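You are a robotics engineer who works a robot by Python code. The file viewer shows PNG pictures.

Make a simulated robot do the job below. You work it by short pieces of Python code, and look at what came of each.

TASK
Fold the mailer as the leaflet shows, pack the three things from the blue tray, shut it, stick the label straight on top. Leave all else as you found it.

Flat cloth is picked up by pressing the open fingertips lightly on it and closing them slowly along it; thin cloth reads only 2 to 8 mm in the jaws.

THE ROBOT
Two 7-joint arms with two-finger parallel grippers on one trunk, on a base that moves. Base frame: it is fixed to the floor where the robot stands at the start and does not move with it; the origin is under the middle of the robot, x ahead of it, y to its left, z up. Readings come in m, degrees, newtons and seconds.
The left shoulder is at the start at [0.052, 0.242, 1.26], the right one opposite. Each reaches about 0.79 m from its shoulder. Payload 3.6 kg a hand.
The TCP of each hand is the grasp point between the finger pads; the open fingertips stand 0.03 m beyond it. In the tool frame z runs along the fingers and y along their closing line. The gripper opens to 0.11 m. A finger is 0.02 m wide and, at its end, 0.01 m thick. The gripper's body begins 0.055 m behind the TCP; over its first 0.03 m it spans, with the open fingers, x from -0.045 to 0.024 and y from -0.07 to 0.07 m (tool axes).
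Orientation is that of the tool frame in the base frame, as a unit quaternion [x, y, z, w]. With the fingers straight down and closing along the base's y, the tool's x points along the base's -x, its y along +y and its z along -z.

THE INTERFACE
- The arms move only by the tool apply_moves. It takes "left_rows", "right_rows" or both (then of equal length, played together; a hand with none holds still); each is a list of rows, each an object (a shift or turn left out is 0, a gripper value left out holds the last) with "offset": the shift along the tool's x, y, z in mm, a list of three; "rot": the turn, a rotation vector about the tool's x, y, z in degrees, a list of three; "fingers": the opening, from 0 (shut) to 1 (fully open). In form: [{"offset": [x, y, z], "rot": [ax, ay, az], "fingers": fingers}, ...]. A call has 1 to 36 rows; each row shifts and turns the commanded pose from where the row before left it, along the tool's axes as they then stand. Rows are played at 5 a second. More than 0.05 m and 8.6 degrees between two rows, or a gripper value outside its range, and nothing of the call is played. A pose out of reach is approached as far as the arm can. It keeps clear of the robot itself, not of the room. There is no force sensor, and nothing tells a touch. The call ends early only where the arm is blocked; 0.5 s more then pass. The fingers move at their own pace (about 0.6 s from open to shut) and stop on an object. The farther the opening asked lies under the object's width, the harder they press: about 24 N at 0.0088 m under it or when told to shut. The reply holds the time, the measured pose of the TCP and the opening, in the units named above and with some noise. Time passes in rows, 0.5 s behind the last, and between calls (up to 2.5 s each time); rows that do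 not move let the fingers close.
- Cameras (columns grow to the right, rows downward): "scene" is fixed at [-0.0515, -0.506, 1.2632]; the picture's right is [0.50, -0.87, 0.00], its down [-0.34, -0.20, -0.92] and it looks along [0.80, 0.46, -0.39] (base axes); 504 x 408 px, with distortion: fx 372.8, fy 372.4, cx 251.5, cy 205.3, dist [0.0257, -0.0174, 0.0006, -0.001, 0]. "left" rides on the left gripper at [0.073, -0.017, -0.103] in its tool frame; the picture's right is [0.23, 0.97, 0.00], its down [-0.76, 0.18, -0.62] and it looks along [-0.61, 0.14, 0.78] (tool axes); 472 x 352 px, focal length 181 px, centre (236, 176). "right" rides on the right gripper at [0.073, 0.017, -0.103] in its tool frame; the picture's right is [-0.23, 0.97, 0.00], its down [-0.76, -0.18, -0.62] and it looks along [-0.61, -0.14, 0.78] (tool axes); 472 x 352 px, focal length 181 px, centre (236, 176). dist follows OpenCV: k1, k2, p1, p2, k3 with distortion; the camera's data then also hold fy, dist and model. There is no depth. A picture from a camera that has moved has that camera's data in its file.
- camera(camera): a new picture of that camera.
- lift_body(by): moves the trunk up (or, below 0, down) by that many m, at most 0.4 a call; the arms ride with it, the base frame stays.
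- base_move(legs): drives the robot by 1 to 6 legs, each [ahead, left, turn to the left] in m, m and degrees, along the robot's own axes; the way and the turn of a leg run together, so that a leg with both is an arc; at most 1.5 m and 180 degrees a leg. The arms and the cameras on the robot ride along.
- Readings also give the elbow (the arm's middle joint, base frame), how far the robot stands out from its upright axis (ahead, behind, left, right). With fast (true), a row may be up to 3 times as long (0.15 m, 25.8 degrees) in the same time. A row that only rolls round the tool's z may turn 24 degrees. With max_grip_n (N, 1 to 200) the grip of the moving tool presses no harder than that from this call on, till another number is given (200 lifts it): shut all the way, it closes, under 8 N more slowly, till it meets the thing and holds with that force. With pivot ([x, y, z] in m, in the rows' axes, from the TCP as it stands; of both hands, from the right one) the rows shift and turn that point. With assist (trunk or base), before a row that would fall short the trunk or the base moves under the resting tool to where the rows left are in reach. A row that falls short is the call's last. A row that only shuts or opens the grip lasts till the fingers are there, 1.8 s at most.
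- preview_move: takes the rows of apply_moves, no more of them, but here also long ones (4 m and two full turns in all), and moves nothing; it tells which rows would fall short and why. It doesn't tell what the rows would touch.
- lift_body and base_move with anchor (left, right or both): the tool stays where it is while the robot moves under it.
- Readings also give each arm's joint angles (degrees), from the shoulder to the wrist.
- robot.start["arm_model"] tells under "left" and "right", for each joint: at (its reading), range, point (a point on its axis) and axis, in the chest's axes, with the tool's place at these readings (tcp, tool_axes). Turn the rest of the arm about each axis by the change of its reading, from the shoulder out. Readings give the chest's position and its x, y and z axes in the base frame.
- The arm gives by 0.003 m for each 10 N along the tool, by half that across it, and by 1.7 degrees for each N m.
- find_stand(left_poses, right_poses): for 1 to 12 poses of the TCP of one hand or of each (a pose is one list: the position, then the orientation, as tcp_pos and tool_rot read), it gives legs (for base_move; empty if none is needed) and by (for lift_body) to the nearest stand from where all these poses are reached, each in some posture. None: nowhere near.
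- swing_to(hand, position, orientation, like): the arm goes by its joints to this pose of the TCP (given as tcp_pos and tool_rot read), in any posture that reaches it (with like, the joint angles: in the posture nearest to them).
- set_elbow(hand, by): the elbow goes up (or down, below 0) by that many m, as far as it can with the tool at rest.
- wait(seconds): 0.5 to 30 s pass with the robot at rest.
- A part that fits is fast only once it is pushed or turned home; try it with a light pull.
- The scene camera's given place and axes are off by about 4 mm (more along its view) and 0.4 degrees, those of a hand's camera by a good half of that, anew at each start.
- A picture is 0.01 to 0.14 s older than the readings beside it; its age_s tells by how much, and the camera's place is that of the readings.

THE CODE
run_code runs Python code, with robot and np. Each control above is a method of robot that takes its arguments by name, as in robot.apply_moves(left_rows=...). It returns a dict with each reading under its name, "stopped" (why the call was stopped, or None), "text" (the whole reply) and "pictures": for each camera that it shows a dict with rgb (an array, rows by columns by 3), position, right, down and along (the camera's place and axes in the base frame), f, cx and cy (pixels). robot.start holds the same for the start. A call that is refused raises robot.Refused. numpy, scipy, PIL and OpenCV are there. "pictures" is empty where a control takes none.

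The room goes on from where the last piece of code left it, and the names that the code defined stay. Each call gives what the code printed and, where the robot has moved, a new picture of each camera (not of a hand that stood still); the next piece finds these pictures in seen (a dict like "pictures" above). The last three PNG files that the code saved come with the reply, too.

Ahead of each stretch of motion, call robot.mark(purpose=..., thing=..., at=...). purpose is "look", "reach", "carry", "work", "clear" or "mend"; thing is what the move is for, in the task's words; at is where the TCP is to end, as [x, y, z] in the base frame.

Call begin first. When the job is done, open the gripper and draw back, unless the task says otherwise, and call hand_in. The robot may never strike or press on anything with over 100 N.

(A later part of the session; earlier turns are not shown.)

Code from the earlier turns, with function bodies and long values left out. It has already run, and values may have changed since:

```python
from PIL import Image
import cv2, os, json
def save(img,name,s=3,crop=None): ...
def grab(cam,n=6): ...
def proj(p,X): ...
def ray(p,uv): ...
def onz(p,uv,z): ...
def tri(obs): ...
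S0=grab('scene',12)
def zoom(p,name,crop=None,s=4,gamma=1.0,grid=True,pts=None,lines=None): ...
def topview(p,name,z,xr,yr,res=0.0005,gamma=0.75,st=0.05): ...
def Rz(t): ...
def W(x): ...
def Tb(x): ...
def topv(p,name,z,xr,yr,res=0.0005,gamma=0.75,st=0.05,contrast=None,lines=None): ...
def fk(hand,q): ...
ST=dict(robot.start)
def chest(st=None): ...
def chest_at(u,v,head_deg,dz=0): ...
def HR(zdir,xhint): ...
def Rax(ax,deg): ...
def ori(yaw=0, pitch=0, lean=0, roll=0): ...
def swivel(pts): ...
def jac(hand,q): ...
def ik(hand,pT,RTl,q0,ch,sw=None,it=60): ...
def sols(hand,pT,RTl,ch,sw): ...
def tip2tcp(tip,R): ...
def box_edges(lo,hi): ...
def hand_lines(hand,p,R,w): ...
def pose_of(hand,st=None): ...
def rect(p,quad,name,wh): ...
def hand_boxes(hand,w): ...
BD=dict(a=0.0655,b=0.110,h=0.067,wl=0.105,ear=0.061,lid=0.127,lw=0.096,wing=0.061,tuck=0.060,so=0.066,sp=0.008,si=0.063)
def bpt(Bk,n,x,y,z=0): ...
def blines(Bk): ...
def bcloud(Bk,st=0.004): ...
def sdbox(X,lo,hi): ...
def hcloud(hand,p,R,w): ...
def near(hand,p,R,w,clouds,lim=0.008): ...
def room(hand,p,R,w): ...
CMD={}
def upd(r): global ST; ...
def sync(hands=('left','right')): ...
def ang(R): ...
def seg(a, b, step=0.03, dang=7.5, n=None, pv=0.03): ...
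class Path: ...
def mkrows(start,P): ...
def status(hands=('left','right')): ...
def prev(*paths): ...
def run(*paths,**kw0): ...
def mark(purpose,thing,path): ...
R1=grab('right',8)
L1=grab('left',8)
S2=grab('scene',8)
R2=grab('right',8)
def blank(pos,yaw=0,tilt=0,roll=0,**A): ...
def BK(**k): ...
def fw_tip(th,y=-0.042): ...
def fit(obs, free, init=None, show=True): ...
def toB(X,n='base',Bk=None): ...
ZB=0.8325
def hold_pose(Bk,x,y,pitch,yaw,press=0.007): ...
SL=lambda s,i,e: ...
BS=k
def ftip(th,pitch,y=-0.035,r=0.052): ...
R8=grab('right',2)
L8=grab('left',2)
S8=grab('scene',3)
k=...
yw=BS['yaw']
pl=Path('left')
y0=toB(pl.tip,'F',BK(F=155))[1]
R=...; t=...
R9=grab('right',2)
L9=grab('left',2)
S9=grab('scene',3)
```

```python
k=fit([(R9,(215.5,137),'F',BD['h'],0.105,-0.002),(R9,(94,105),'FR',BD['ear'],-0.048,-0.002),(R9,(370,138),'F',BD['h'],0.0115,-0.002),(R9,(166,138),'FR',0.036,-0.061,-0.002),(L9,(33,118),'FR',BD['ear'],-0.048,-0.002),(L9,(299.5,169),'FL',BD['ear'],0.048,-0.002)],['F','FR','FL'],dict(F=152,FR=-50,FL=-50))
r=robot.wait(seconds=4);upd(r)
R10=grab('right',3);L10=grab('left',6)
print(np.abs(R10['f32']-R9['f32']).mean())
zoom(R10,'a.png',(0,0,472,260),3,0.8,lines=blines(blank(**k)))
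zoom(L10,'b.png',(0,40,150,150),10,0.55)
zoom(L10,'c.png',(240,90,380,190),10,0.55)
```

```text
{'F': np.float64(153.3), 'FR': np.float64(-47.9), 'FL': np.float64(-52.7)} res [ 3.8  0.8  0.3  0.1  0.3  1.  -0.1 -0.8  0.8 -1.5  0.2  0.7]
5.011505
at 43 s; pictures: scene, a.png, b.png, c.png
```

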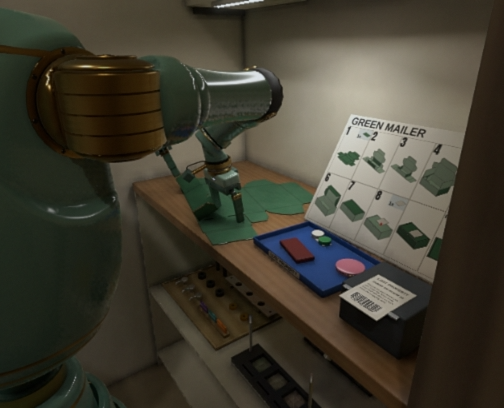

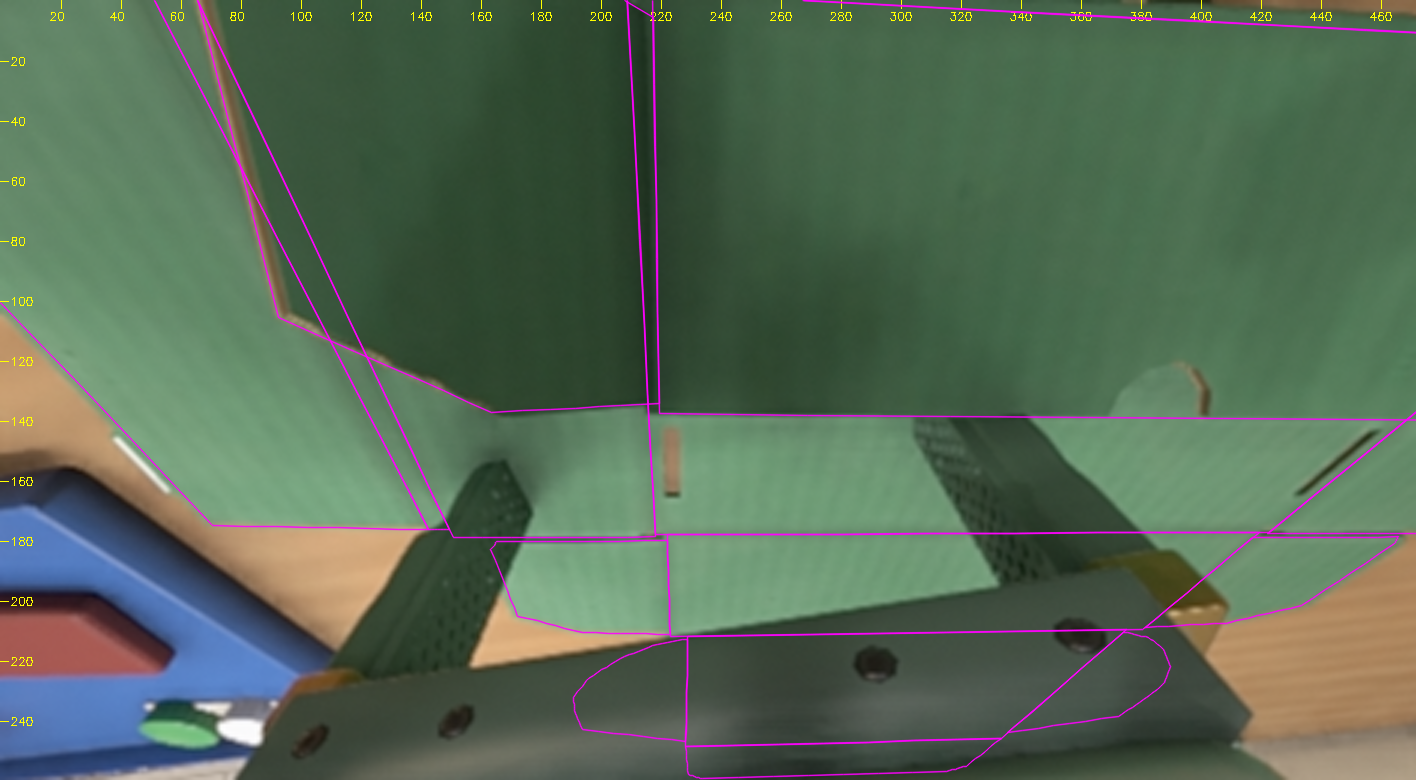

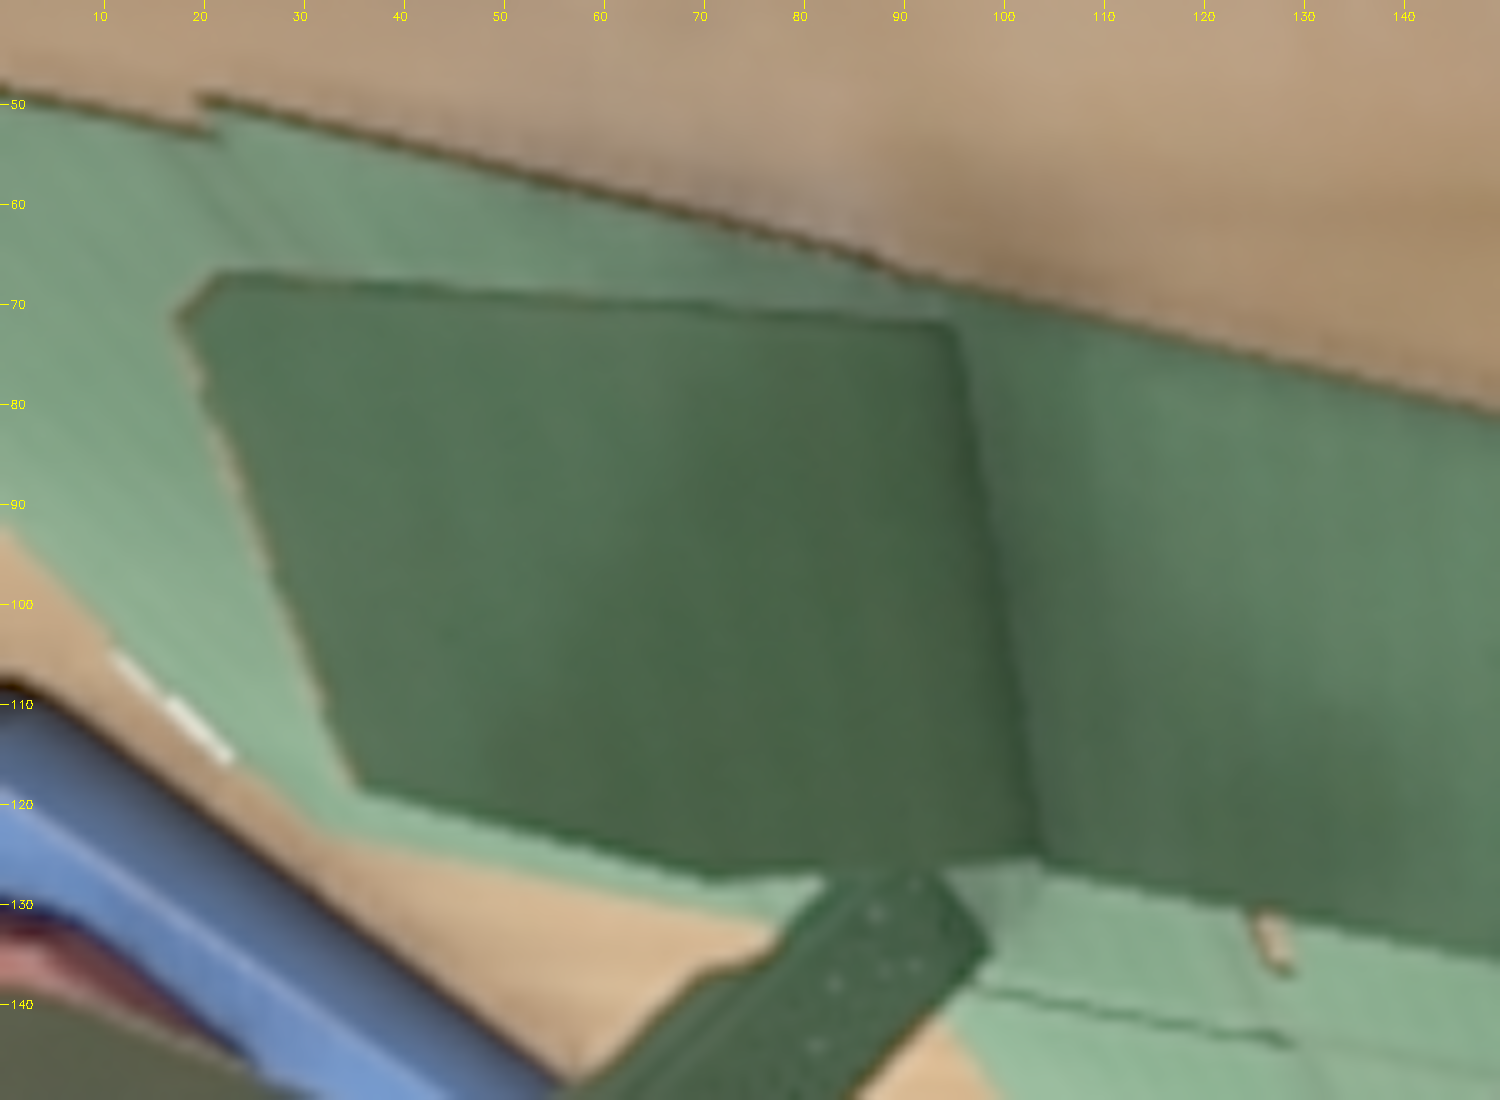

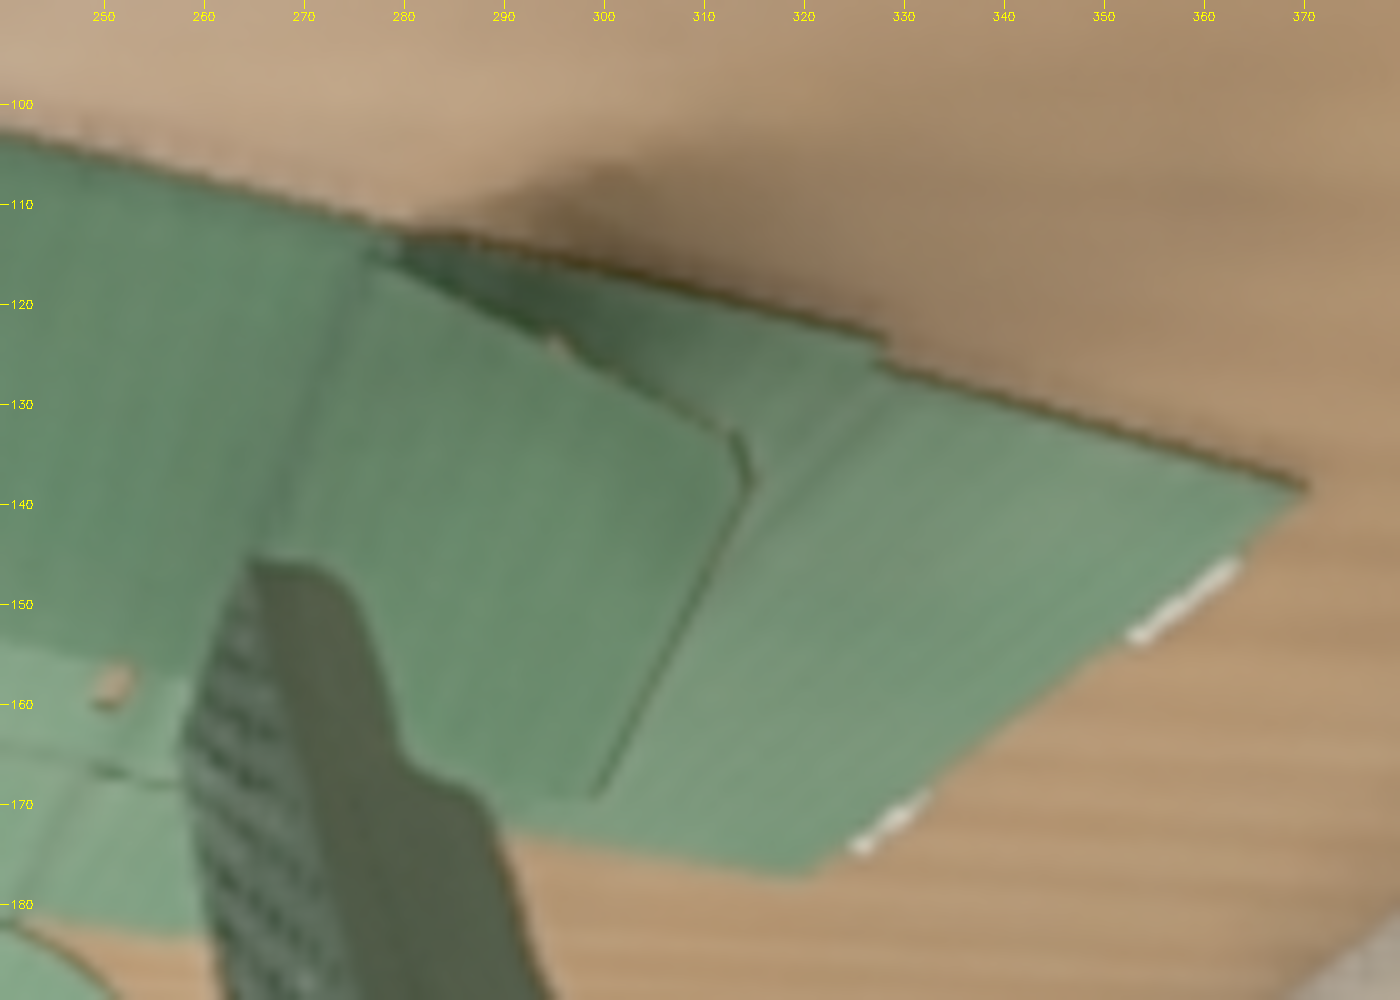

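```python
print(near('right',*pose_of('right'),0.11,{'F':bcloud(blank(**k))['F']},0.02))
pl=Path('left');t,R=ftip(146,25,y0,r=0.048)
pl.via([t+[-0.012,0,0.04],t],R,w=0.0,n=5).hold(3)
for th,pt in ((135,26),(120,27),(104,27),(86,27),(72,27)):
    t,R=ftip(th,pt,y0,r=0.052);pl.to(t,R,n=1)
pl.to(d=(-0.004,0.004,0.044),R=ori(pitch=22,yaw=yw),w=0.04,n=2).hold(1)
pr=Path('right').hold(5).to(d=(0.001,0,-0.0012),R=ori(pitch=1),n=2)
print(near('left',*pl.P[5],hcloud('right',*pr.cur),0.04),near('left',*pl.P[5],hcloud('right',*CMD['right']),0.04))
mark('mend','mailer front wall',pl)
run(pl,pr)
R9=grab('right',2);L9=grab('left',2);S9=grab('scene',3)
zoom(R9,'a.png',(0,0,472,260),3,0.8,lines=blines(BK(F=78)))
zoom(L9,'b.png',(0,0,472,260),3,0.8,lines=blines(BK(F=78)))
zoom(S9,'c.png',(100,120,330,260),6,0.6,lines=blines(BK(F=78)))
```

```text
[('tipp', 'F', np.float64(3.6)), ('finp', 'F', np.float64(-3.1))]
[('body', 'body', np.float64(37.6)), ('back', 'body', np.float64(24.9))] [('body', 'body', np.float64(29.2)), ('back', 'body', np.float64(24.2))]
left tip [0.5759 0.5092 0.9199] err mm [-0.8  0.4 -0.5] rot [ 0.1  0.  -0.1] w 0.0396 q [  56   28  -43   96   88 -111   40] elb [0.233 0.602 1.027] sw 50
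right tip [0.655  0.335  0.8327] err mm [-0.   0.   6.2] rot [0.1 0.2 0. ] w 0.1098 q [  94    5 -116   59 -101   77 -123] elb [0.569 0.08  1.168] sw -115
at 46 s; pictures: scene, right, left, a.png, b.png, c.png
```

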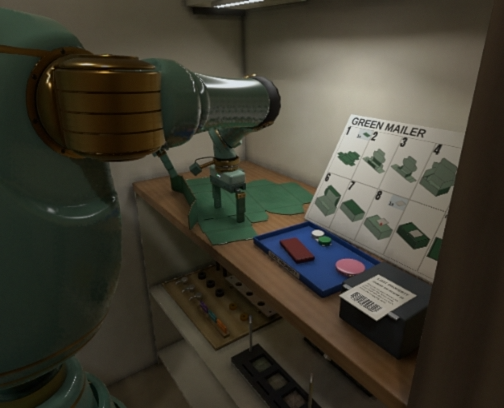

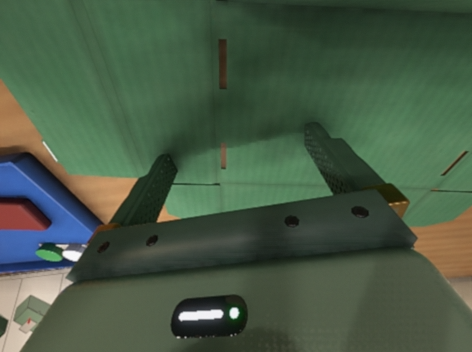

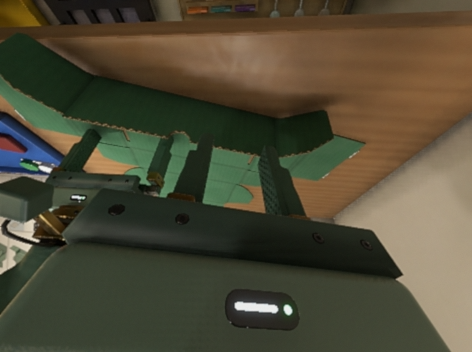

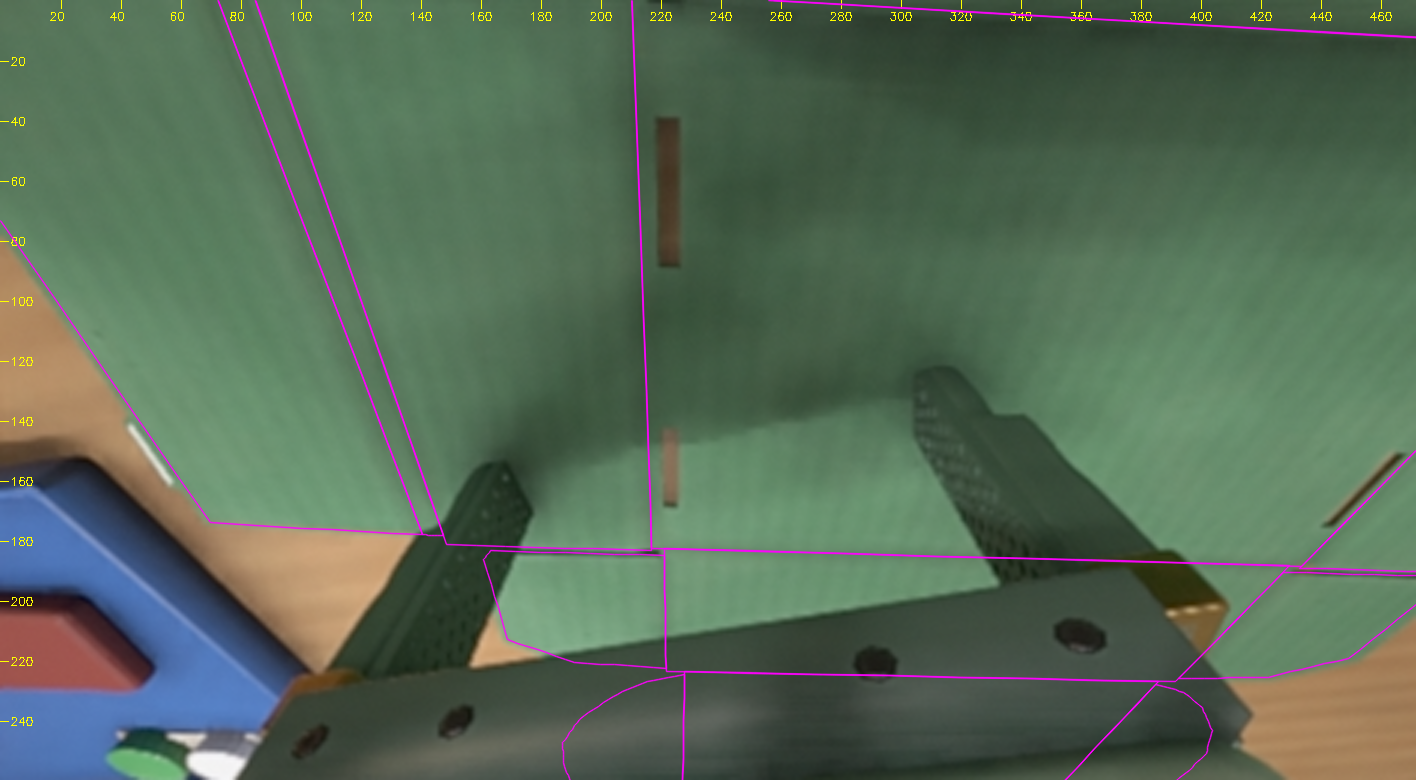

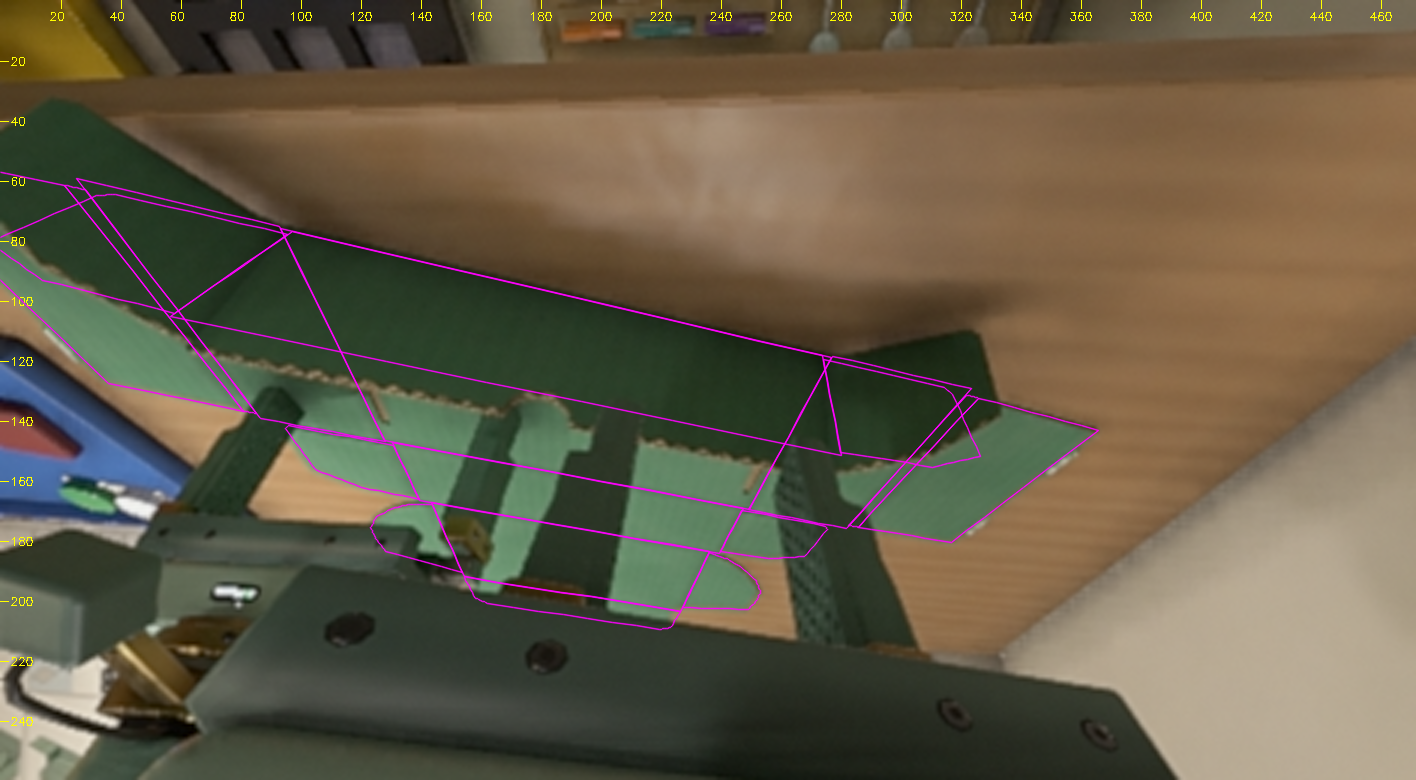

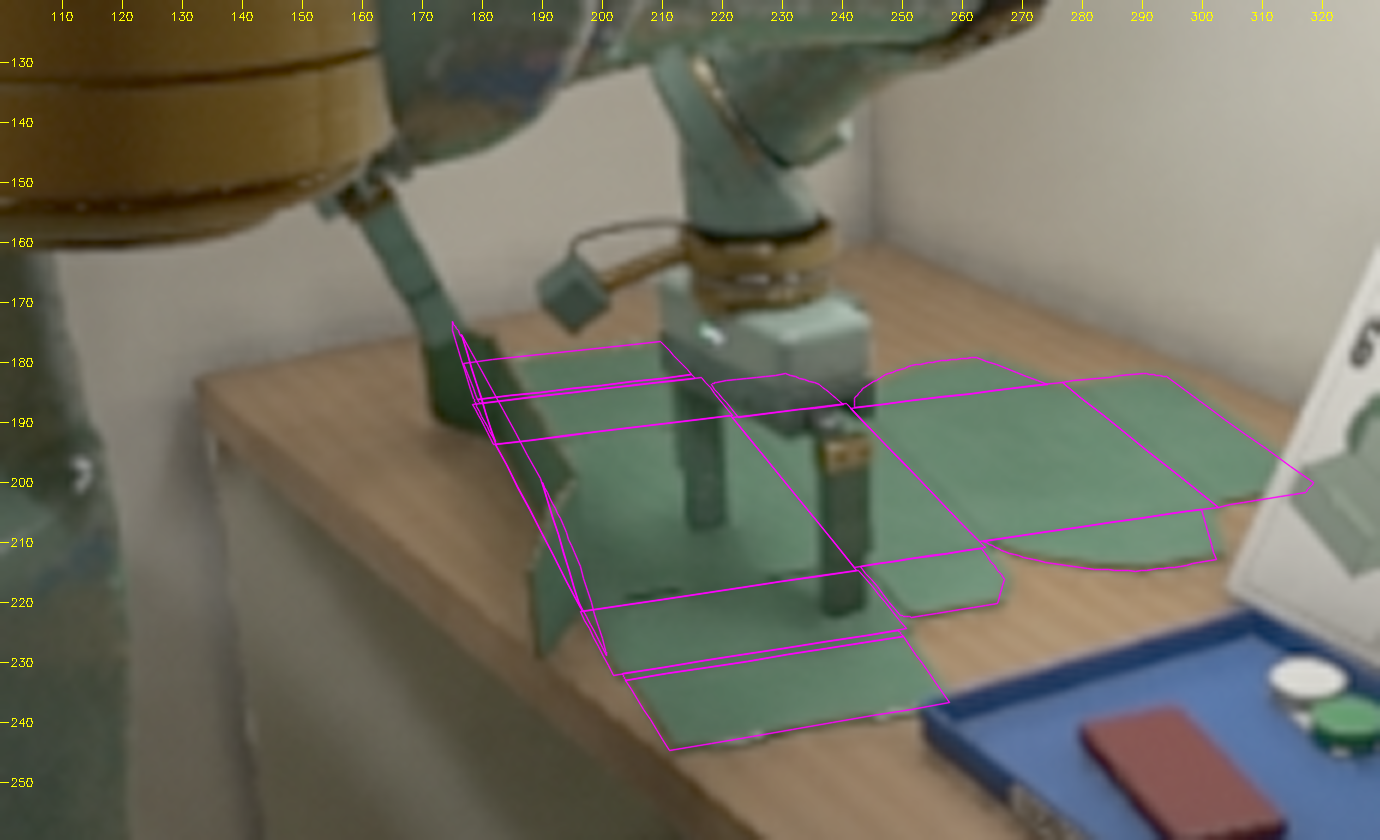

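```python
zoom(L9,'a.png',(0,20,200,160),7,0.6)
zoom(L9,'b.png',(200,90,380,190),8,0.6)
k=fit([(L9,(167,138.5),'F',BD['h'],0.0115,0),(L9,(190,142.5),'F',BD['h'],-0.0115,0),(L9,(63,118),'F',BD['h'],0.105,0),(L9,(17,32),'FR',BD['ear'],-0.005,-0.003),(L9,(325,110),'FL',BD['ear'],0.005,-0.003),(L9,(333,137),'FL',BD['ear'],0.048,-0.003),(S9,(190,229),'FR',BD['ear'],-0.005,-0.001)],['F','FR','FL'],dict(F=90,FR=-30,FL=-30))
zoom(S9,'c.png',(150,150,270,250),10,0.6,lines=blines(blank(**k)))
```

```text
{'F': np.float64(89.7), 'FR': np.float64(-30.2), 'FL': np.float64(-30.3)} res [-0.3 -0.6 -0.4 -0.   1.3 -0.6  2.5  0.4  0.3 -0.5 -0.8  0.5 -1.7 -0.1]
at 46 s; pictures: a.png, b.png, c.png
```

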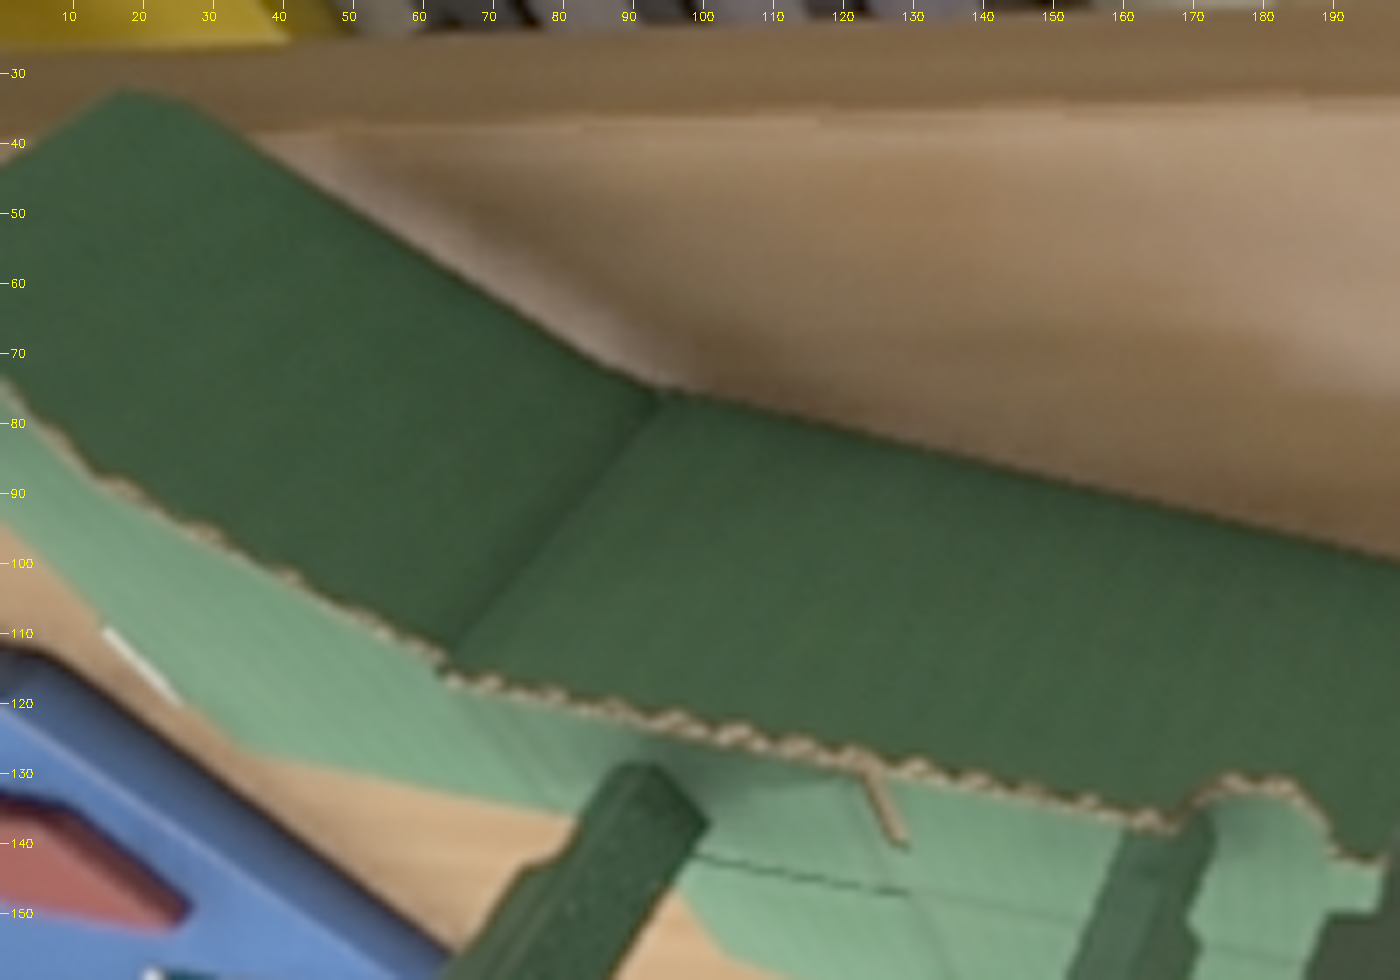

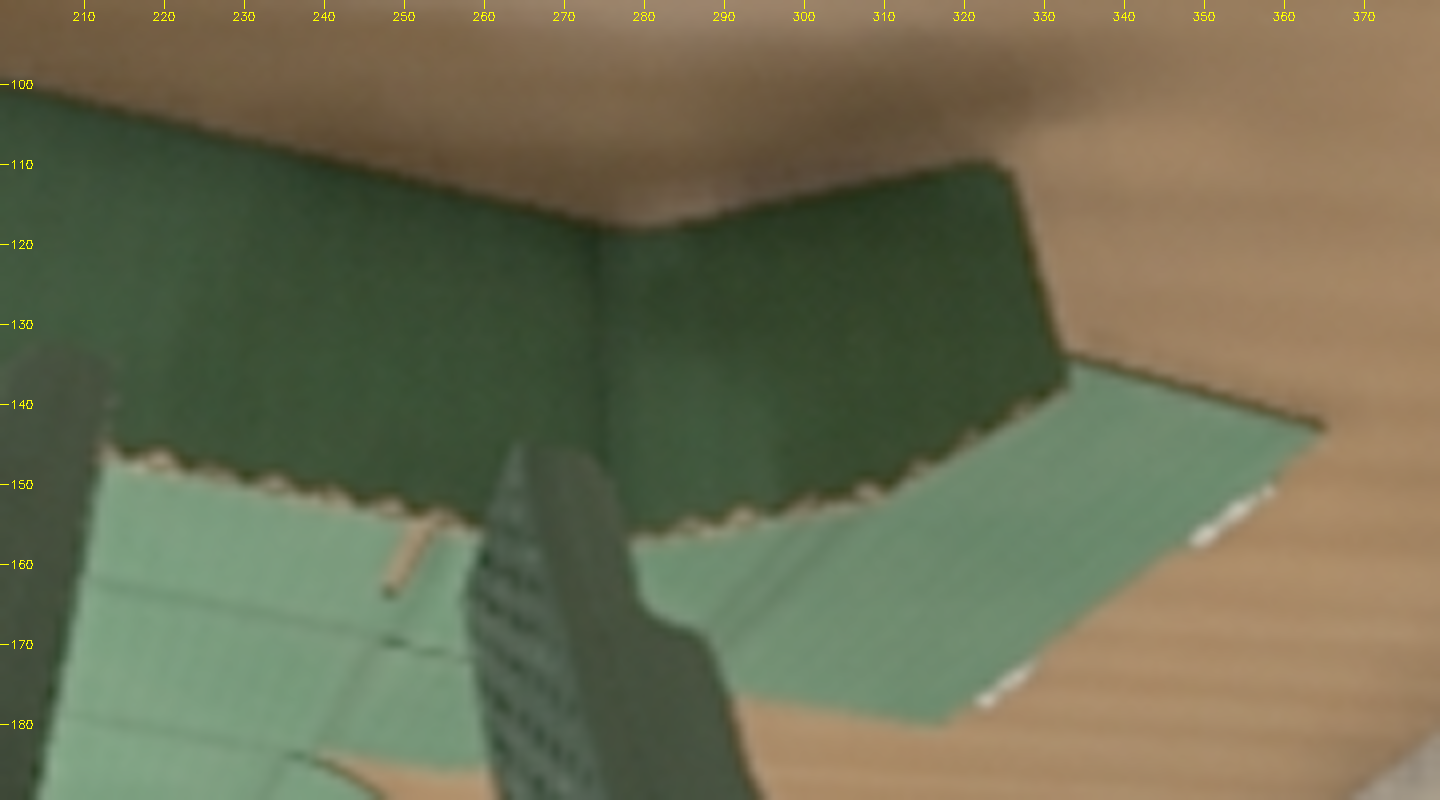

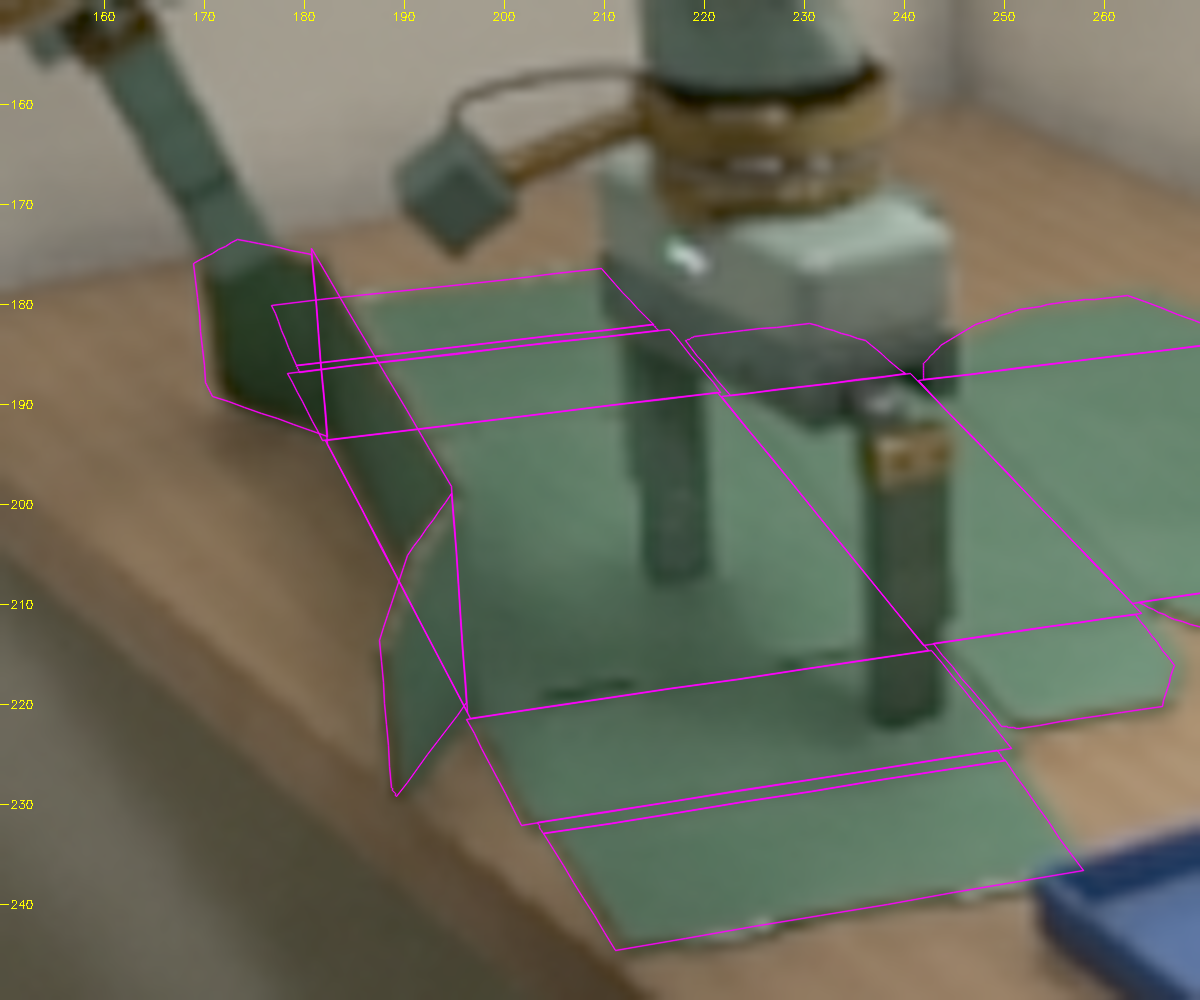

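```python
BS.update(F=90,FR=-30,FL=-30)
def triT(obs): X,res=tri(obs);return Tb(X).round(4),np.array(res).ravel()
def onv(p,uv,v):
    o=Tb(p['position']);d=Tb(ray(p,uv));return o+d*(v-o[1])/d[1]
print('leaflet bl',triT([(S0,(304.5,218)),(R1,(265,192.5)),(L1,(171.5,154.5))]),'top',onv(S0,(350.5,114.5),0.19))
print('tray fl top',triT([(S0,(253.5,237.5)),(R1,(238.5,139)),(L1,(148,126)),(R2,(50,105))]))
print('tray bl top',triT([(S0,(308.5,221)),(R1,(248,194)),(L1,(157.5,152.5))]))
print('tray fr top',triT([(S0,(321.5,290)),(R1,(109.5,160)),(L1,(14,94))]))
print('shelf',onv(S2,(192,10),0.755),onv(S2,(245,14),0.755))
def grid3(o,a,b,st=0.01):
    o,a,b=map(lambda x:np.array(x,float),(o,a,b))
    return np.array([o+a*s+b*t for s in np.linspace(0,1,int(np.linalg.norm(a)/st)+2) for t in np.linspace(0,1,int(np.linalg.norm(b)/st)+2)])
```

```text
leaflet bl (array([0.8108, 0.1888, 0.8334]), array([-0.8,  0.5, -0.3,  1.9,  0.3, -0.7])) top [0.9588 0.19   1.0973]
tray fl top (array([0.621 , 0.1629, 0.8441]), array([-1.5,  0.1,  0.9,  1.8, -1.1, -1.8,  1.2,  2.5]))
tray bl top (array([0.7888, 0.1496, 0.8448]), array([-0.6,  0.8,  0.5,  1.6, -0.3, -0.5]))
tray fr top (array([ 0.6026, -0.0844,  0.8477]), array([-0.6,  0.2,  0.3,  1.3, -0.4, -0.8]))
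shelf [0.7991 0.755  1.3709] [1.0078 0.755  1.3681]
at 46 s; pictures: none, as the robot has not moved
```

```python
ENV={'leaflet':grid3((0.811,0.192,0.83),(0.148,0,0.267),(0,-0.5,0)),
     'tray':np.vstack([grid3((0.621,0.165,0.83),(0.17,-0.013,0),(0,0,0.018),0.006),grid3((0.621,0.165,0.848),(0.17,-0.013,0),(-0.018,-0.25,0)),grid3((0.74,0.12,0.858),(0.05,0,0),(0,-0.08,0))])}
def check(path,Bks=None,other=None,lim=0.006,every=1,ignore=()):
    seen_={}
    for i in range(0,len(path.P),every):
        p,R,w=path.P[i];cl=dict(ENV)
        if Bks is not None: cl.update(bcloud(Bks(i) if callable(Bks) else Bks,0.006))
        for a,b,d in near(path.h,p,R,w,cl,lim):
            if (a[:3],b) in ignore: continue
            if (a,b) not in seen_ or d<seen_[(a,b)][0]: seen_[(a,b)]=(float(d),i)
        if other is not None:
            o=other.P[min(i,len(other.P)-1)] if other.P else other.cur
            for a,b,d in near(path.h,p,R,w,hcloud(other.h,*o),0.02):
                if (a,'o'+b) not in seen_ or d<seen_[(a,'o'+b)][0]: seen_[(a,'o'+b)]=(float(d),i)
        rm=room(path.h,p,R,w)
        for kk,vv in rm.items():
            if kk not in seen_ or vv<seen_[kk][0]: seen_[kk]=(vv,i)
    print(path.h,len(path.P),seen_)
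def track(path,every=2,sw=None):
    q=np.array(ST[path.h+'_joint angles']);sw=swivel(fk(path.h,q)[2]) if sw is None else sw;Q=[];E=[];er=0
    for p,R,w in path.P[::every]+[path.P[-1]]:
        q,e,pts=ik(path.h,p,R,q,chest(),sw);Q.append(q);E.append(pts[3]);er=max(er,e)
    Q=np.array(Q);E=np.array(E);print(path.h,'ik err %.3f'%er,'min',Q.min(0).round(),'max',Q.max(0).round(),'end',Q[-1].round(),'elbow vmax %.3f zmin %.3f'%(E[:,1].max(),E[:,2].min()))
Bt=BK(pos=[0.611,0.425,ZB],yaw=-8)
def corner_tip(Bk,yaw,gap,z,y=-0.02):
    t=bpt(Bk,'base',-BD['a']+0.0015+0.0105+gap,y);t[2]=z;return t
RFw=ori(lean=63,roll=-90,yaw=-4)
pr=Path('right').to(d=(0.002,0,0.03),n=1).via([(0.68,0.28,0.93),(0.735,0.245,0.89)],RFw,w=0.0,n=16)
a=corner_tip(BK(),yw,0.008,0.838)
pl=Path('left').hold(7).via([a+[0,0,0.10],a+[0,0,0.05]],ori(pitch=0,yaw=yw),w=0.11,n=5).to(a,n=3).to(corner_tip(Bt,-8,0.0,0.836),ori(yaw=-8),n=7).hold(1)
check(pr,BK(),pl);check(pl,BK(),pr);track(pr);track(pl);prev(pr,pl)
```

```text
right 17 {'table': (26, 0), 'wall': (346, 0)}
left 23 {'table': (6, 20), 'wall': (161, 0), ('tipp', 'base'): (4.5, 18), ('tipm', 'base'): (4.1, 19), ('tipp', 'F'): (-4.8, 16), ('finp', 'F'): (-6.7, 17), ('tipm', 'F'): (-4.9, 18), ('finm', 'F'): (-7.4, 17), ('finm', 'FR'): (-1.6, 19), ('tipm', 'FR'): (4.1, 20)}
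right ik err 0.000 min [  92.    6. -122.   61. -101.   27. -126.] max [ 101.   46. -116.   81.   10.   79. -104.] end [  92.   46. -121.   81.   10.   27. -126.] elbow vmax 0.078 zmin 1.159
left ik err 0.000 min [  56.    3.  -56.   61.   86. -131.   40.] max [  67.   28.  -43.   96.   97. -111.   66.] end [  58.   11.  -56.   80.   92. -129.   66.] elbow vmax 0.602 zmin 1.011
right 17 every row is in reach
left 23 every row is in reach
at 46 s; pictures: scene
```

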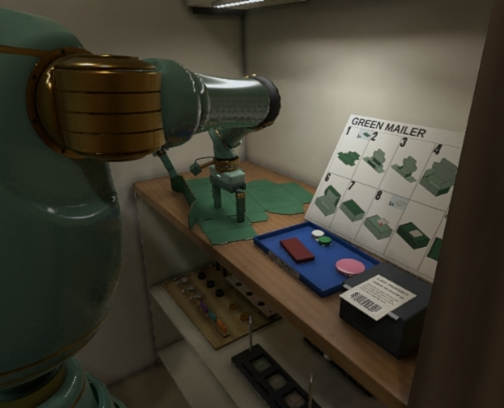

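```python
mark('carry','mailer',pl)
run(pl,pr)
BS.update(pos=[0.611,0.425,ZB],yaw=-8)
def look(n=3):
    global Sp,Rp,Lp
    Sp=grab('scene',n);Rp=grab('right',n);Lp=grab('left',n)
def show(Bk=None,sc=(100,110,330,260),g=0.7):
    L=blines(Bk or BK())
    zoom(Rp,'a.png',(0,0,472,270),3,g,lines=L);zoom(Lp,'b.png',(0,0,472,270),3,g,lines=L);zoom(Sp,'c.png',sc,6,0.6,lines=L)
look();show()
```

```text
left tip [0.5567 0.4132 0.8361] err mm [0.5 0.7 0.1] rot [ 0.  -0.1  0. ] w 0.1103 q [  60   13  -60   81   94 -125   66] elb [0.295 0.534 1.024] sw 55
right tip [0.7355 0.2448 0.8902] err mm [ 0.5 -0.2  0.2] rot [ 0.1 -0.   0.1] w 0.0 q [ 62  49 -74  82 -59  34 -81] elb [ 0.55  -0.167  1.074] sw -83
at 52 s; pictures: scene, right, left, a.png, b.png, c.png
```

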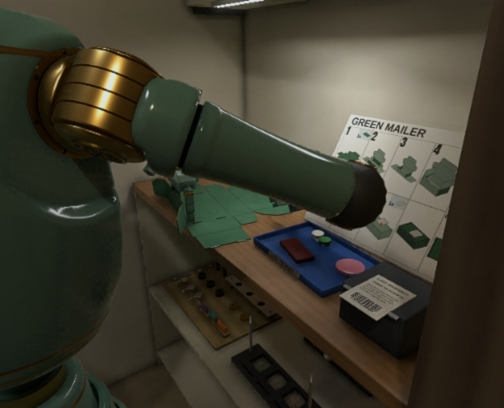

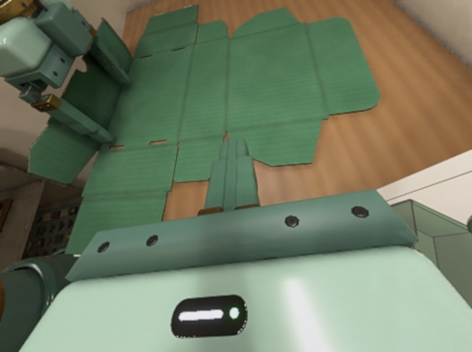

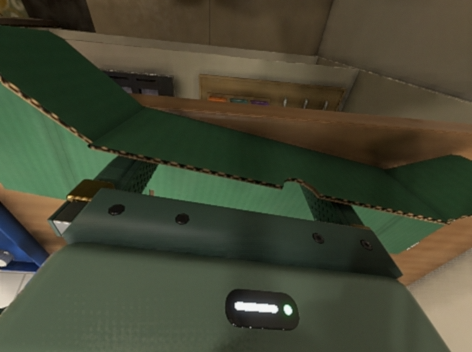

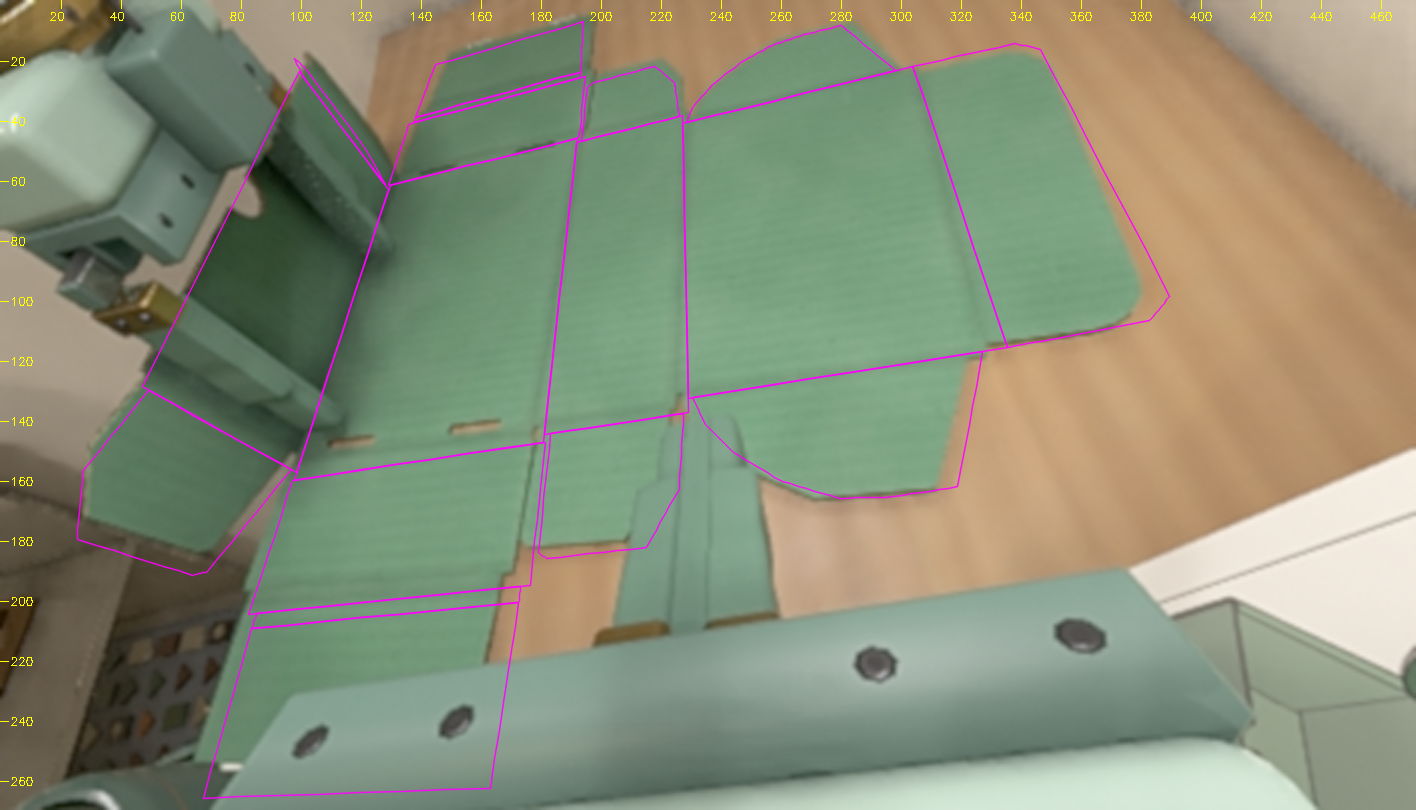

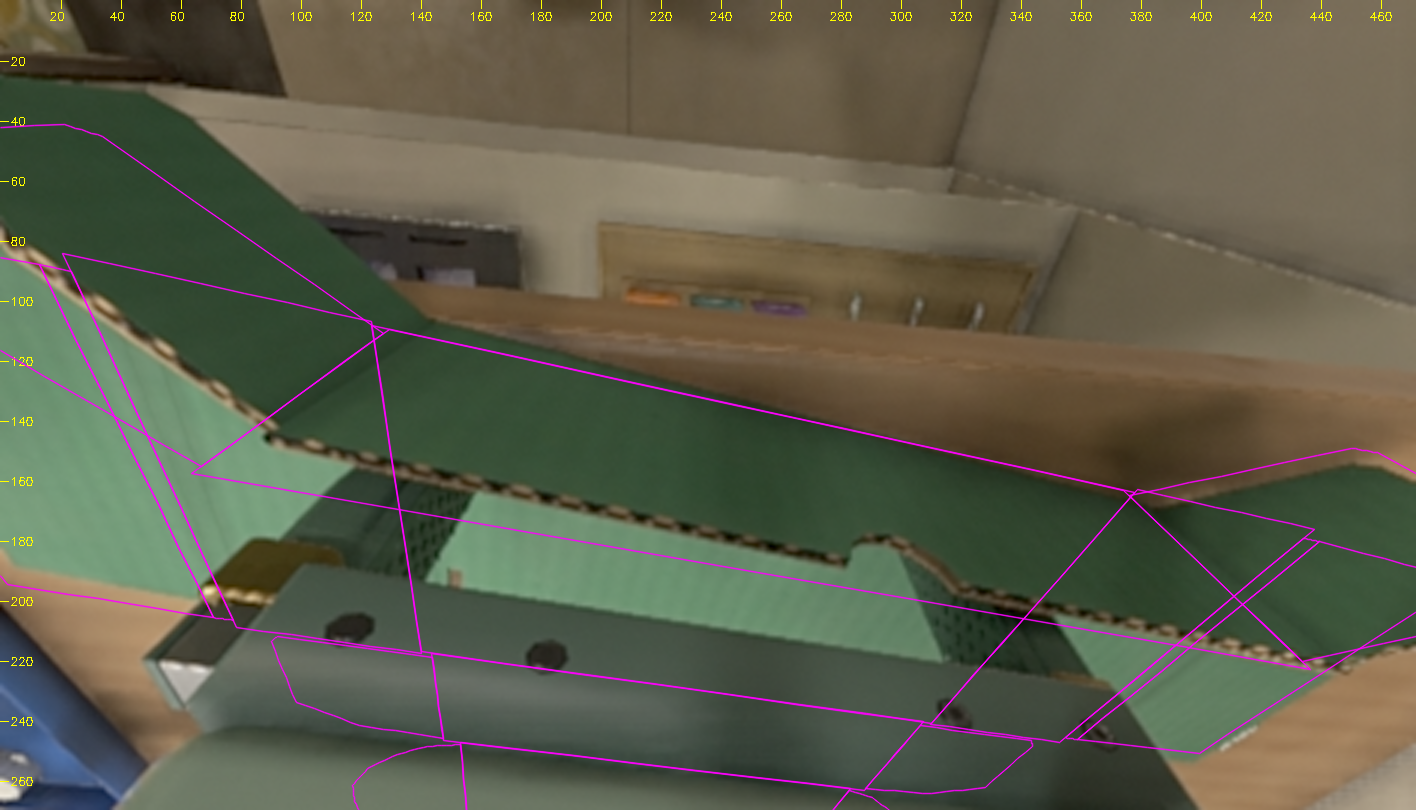

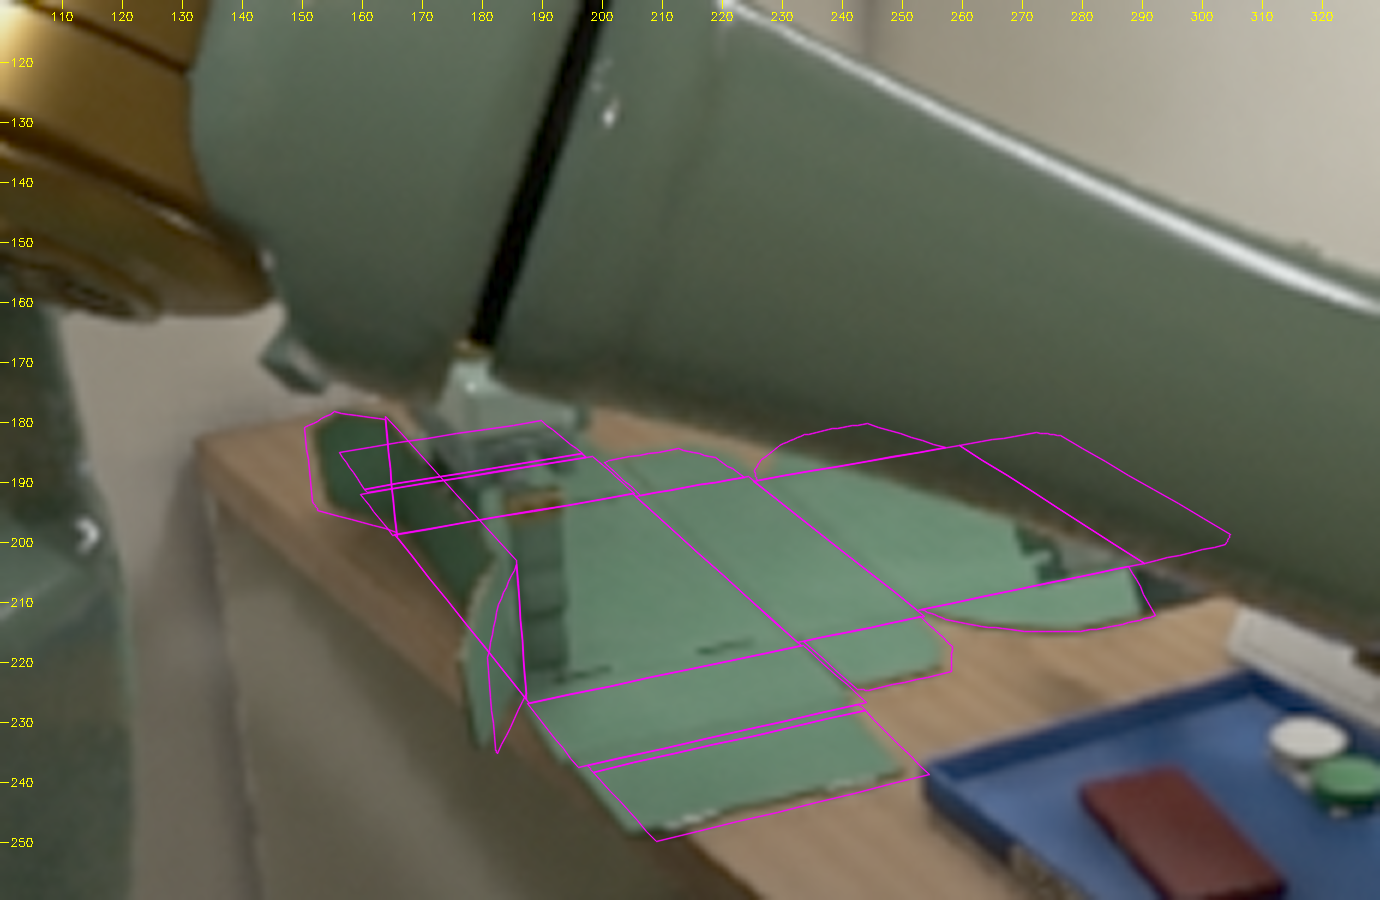

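```python
k=fit([(Rp,(109.5,147.5),*SL(-1,0,0)),(Rp,(124,146),*SL(-1,0,1)),(Rp,(150,143),*SL(-1,1,0)),(Rp,(166.5,141),*SL(-1,1,1)),(Rp,(140,57),*SL(1,0,0)),(Rp,(151,55),*SL(1,0,1)),(Rp,(171.5,50),*SL(1,1,0)),(Rp,(183,48),*SL(1,1,1)),
 (Lp,(144,106),'F',0,0.105,-0.003),(Lp,(88,146),'F',BD['h'],0.105,0),(Lp,(282,189),'F',BD['h'],0.0115,0),(Lp,(319,198),'F',BD['h'],-0.0115,0),(Sp,(204.5,247.5),'IR',BD['si'],-0.059),(Lp,(52,31),'FR',BD['ear'],-0.005,-0.003),(Rp,(27,171),'FR',BD['ear'],-0.048,0)],['u','v','yaw','F','FR'])
BS=k
def topb(p,name,Bk,xr,yr,res=0.0003,z=0.0,panel='base',st=0.01,gamma=0.7):
    R,o,_=Bk[panel];xs=np.arange(xr[1],xr[0],-res);ys=np.arange(yr[1],yr[0],-res);Y,X=np.meshgrid(ys,xs)
    Q=W(np.stack([X.ravel(),Y.ravel(),np.full(X.size,z)],1)@R.T+o);uv=proj(p,Q).astype(np.float32)
    img=p['f32'];img=img+1.5*(img-cv2.GaussianBlur(img,(0,0),2))
    im=cv2.remap(img,uv[:,0].reshape(X.shape),uv[:,1].reshape(X.shape),cv2.INTER_CUBIC);im=(np.clip(im/255,0,1)**gamma*255).astype(np.uint8).copy()
    for x in np.arange(np.ceil(xr[0]/st)*st,xr[1],st):
        r=int(round((xr[1]-x)/res));cv2.putText(im,'%d'%round(x*1000),(2,r+4),0,0.4,(255,255,0),1)
        for y in np.arange(np.ceil(yr[0]/st)*st,yr[1],st):
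            c=int(round((yr[1]-y)/res));cv2.circle(im,(c,r),1,(255,255,0),-1)
    for y in np.arange(np.ceil(yr[0]/st)*st,yr[1],2*st):
        c=int(round((yr[1]-y)/res));cv2.putText(im,'%d'%round(y*1000),(c-12,14),0,0.4,(255,255,0),1)
    Image.fromarray(im).save(name)
topb(Rp,'a.png',BK(),(-0.07,0.33),(-0.19,0.19),0.00033)
zoom(Lp,'b.png',(0,0,472,270),3,0.7,lines=blines(BK()))
```

```text
{'u': np.float64(613.2), 'v': np.float64(434.0), 'yaw': np.float64(-10.0), 'F': np.float64(85.5), 'FR': np.float64(-30.9)} res [-0.   0.6  0.9  0.2  0.9 -0.2  1.4 -0.4  0.1  0.1  1.2 -0.6  0.9 -0.3  2.4 -1.3  1.1 -1.  -1.1  1.7 -0.1 -0.3  1.6 -1.1 -0.5  0.8 -1.1 -0.3 -0.
 -0.4]
at 52 s; pictures: a.png, b.png
```

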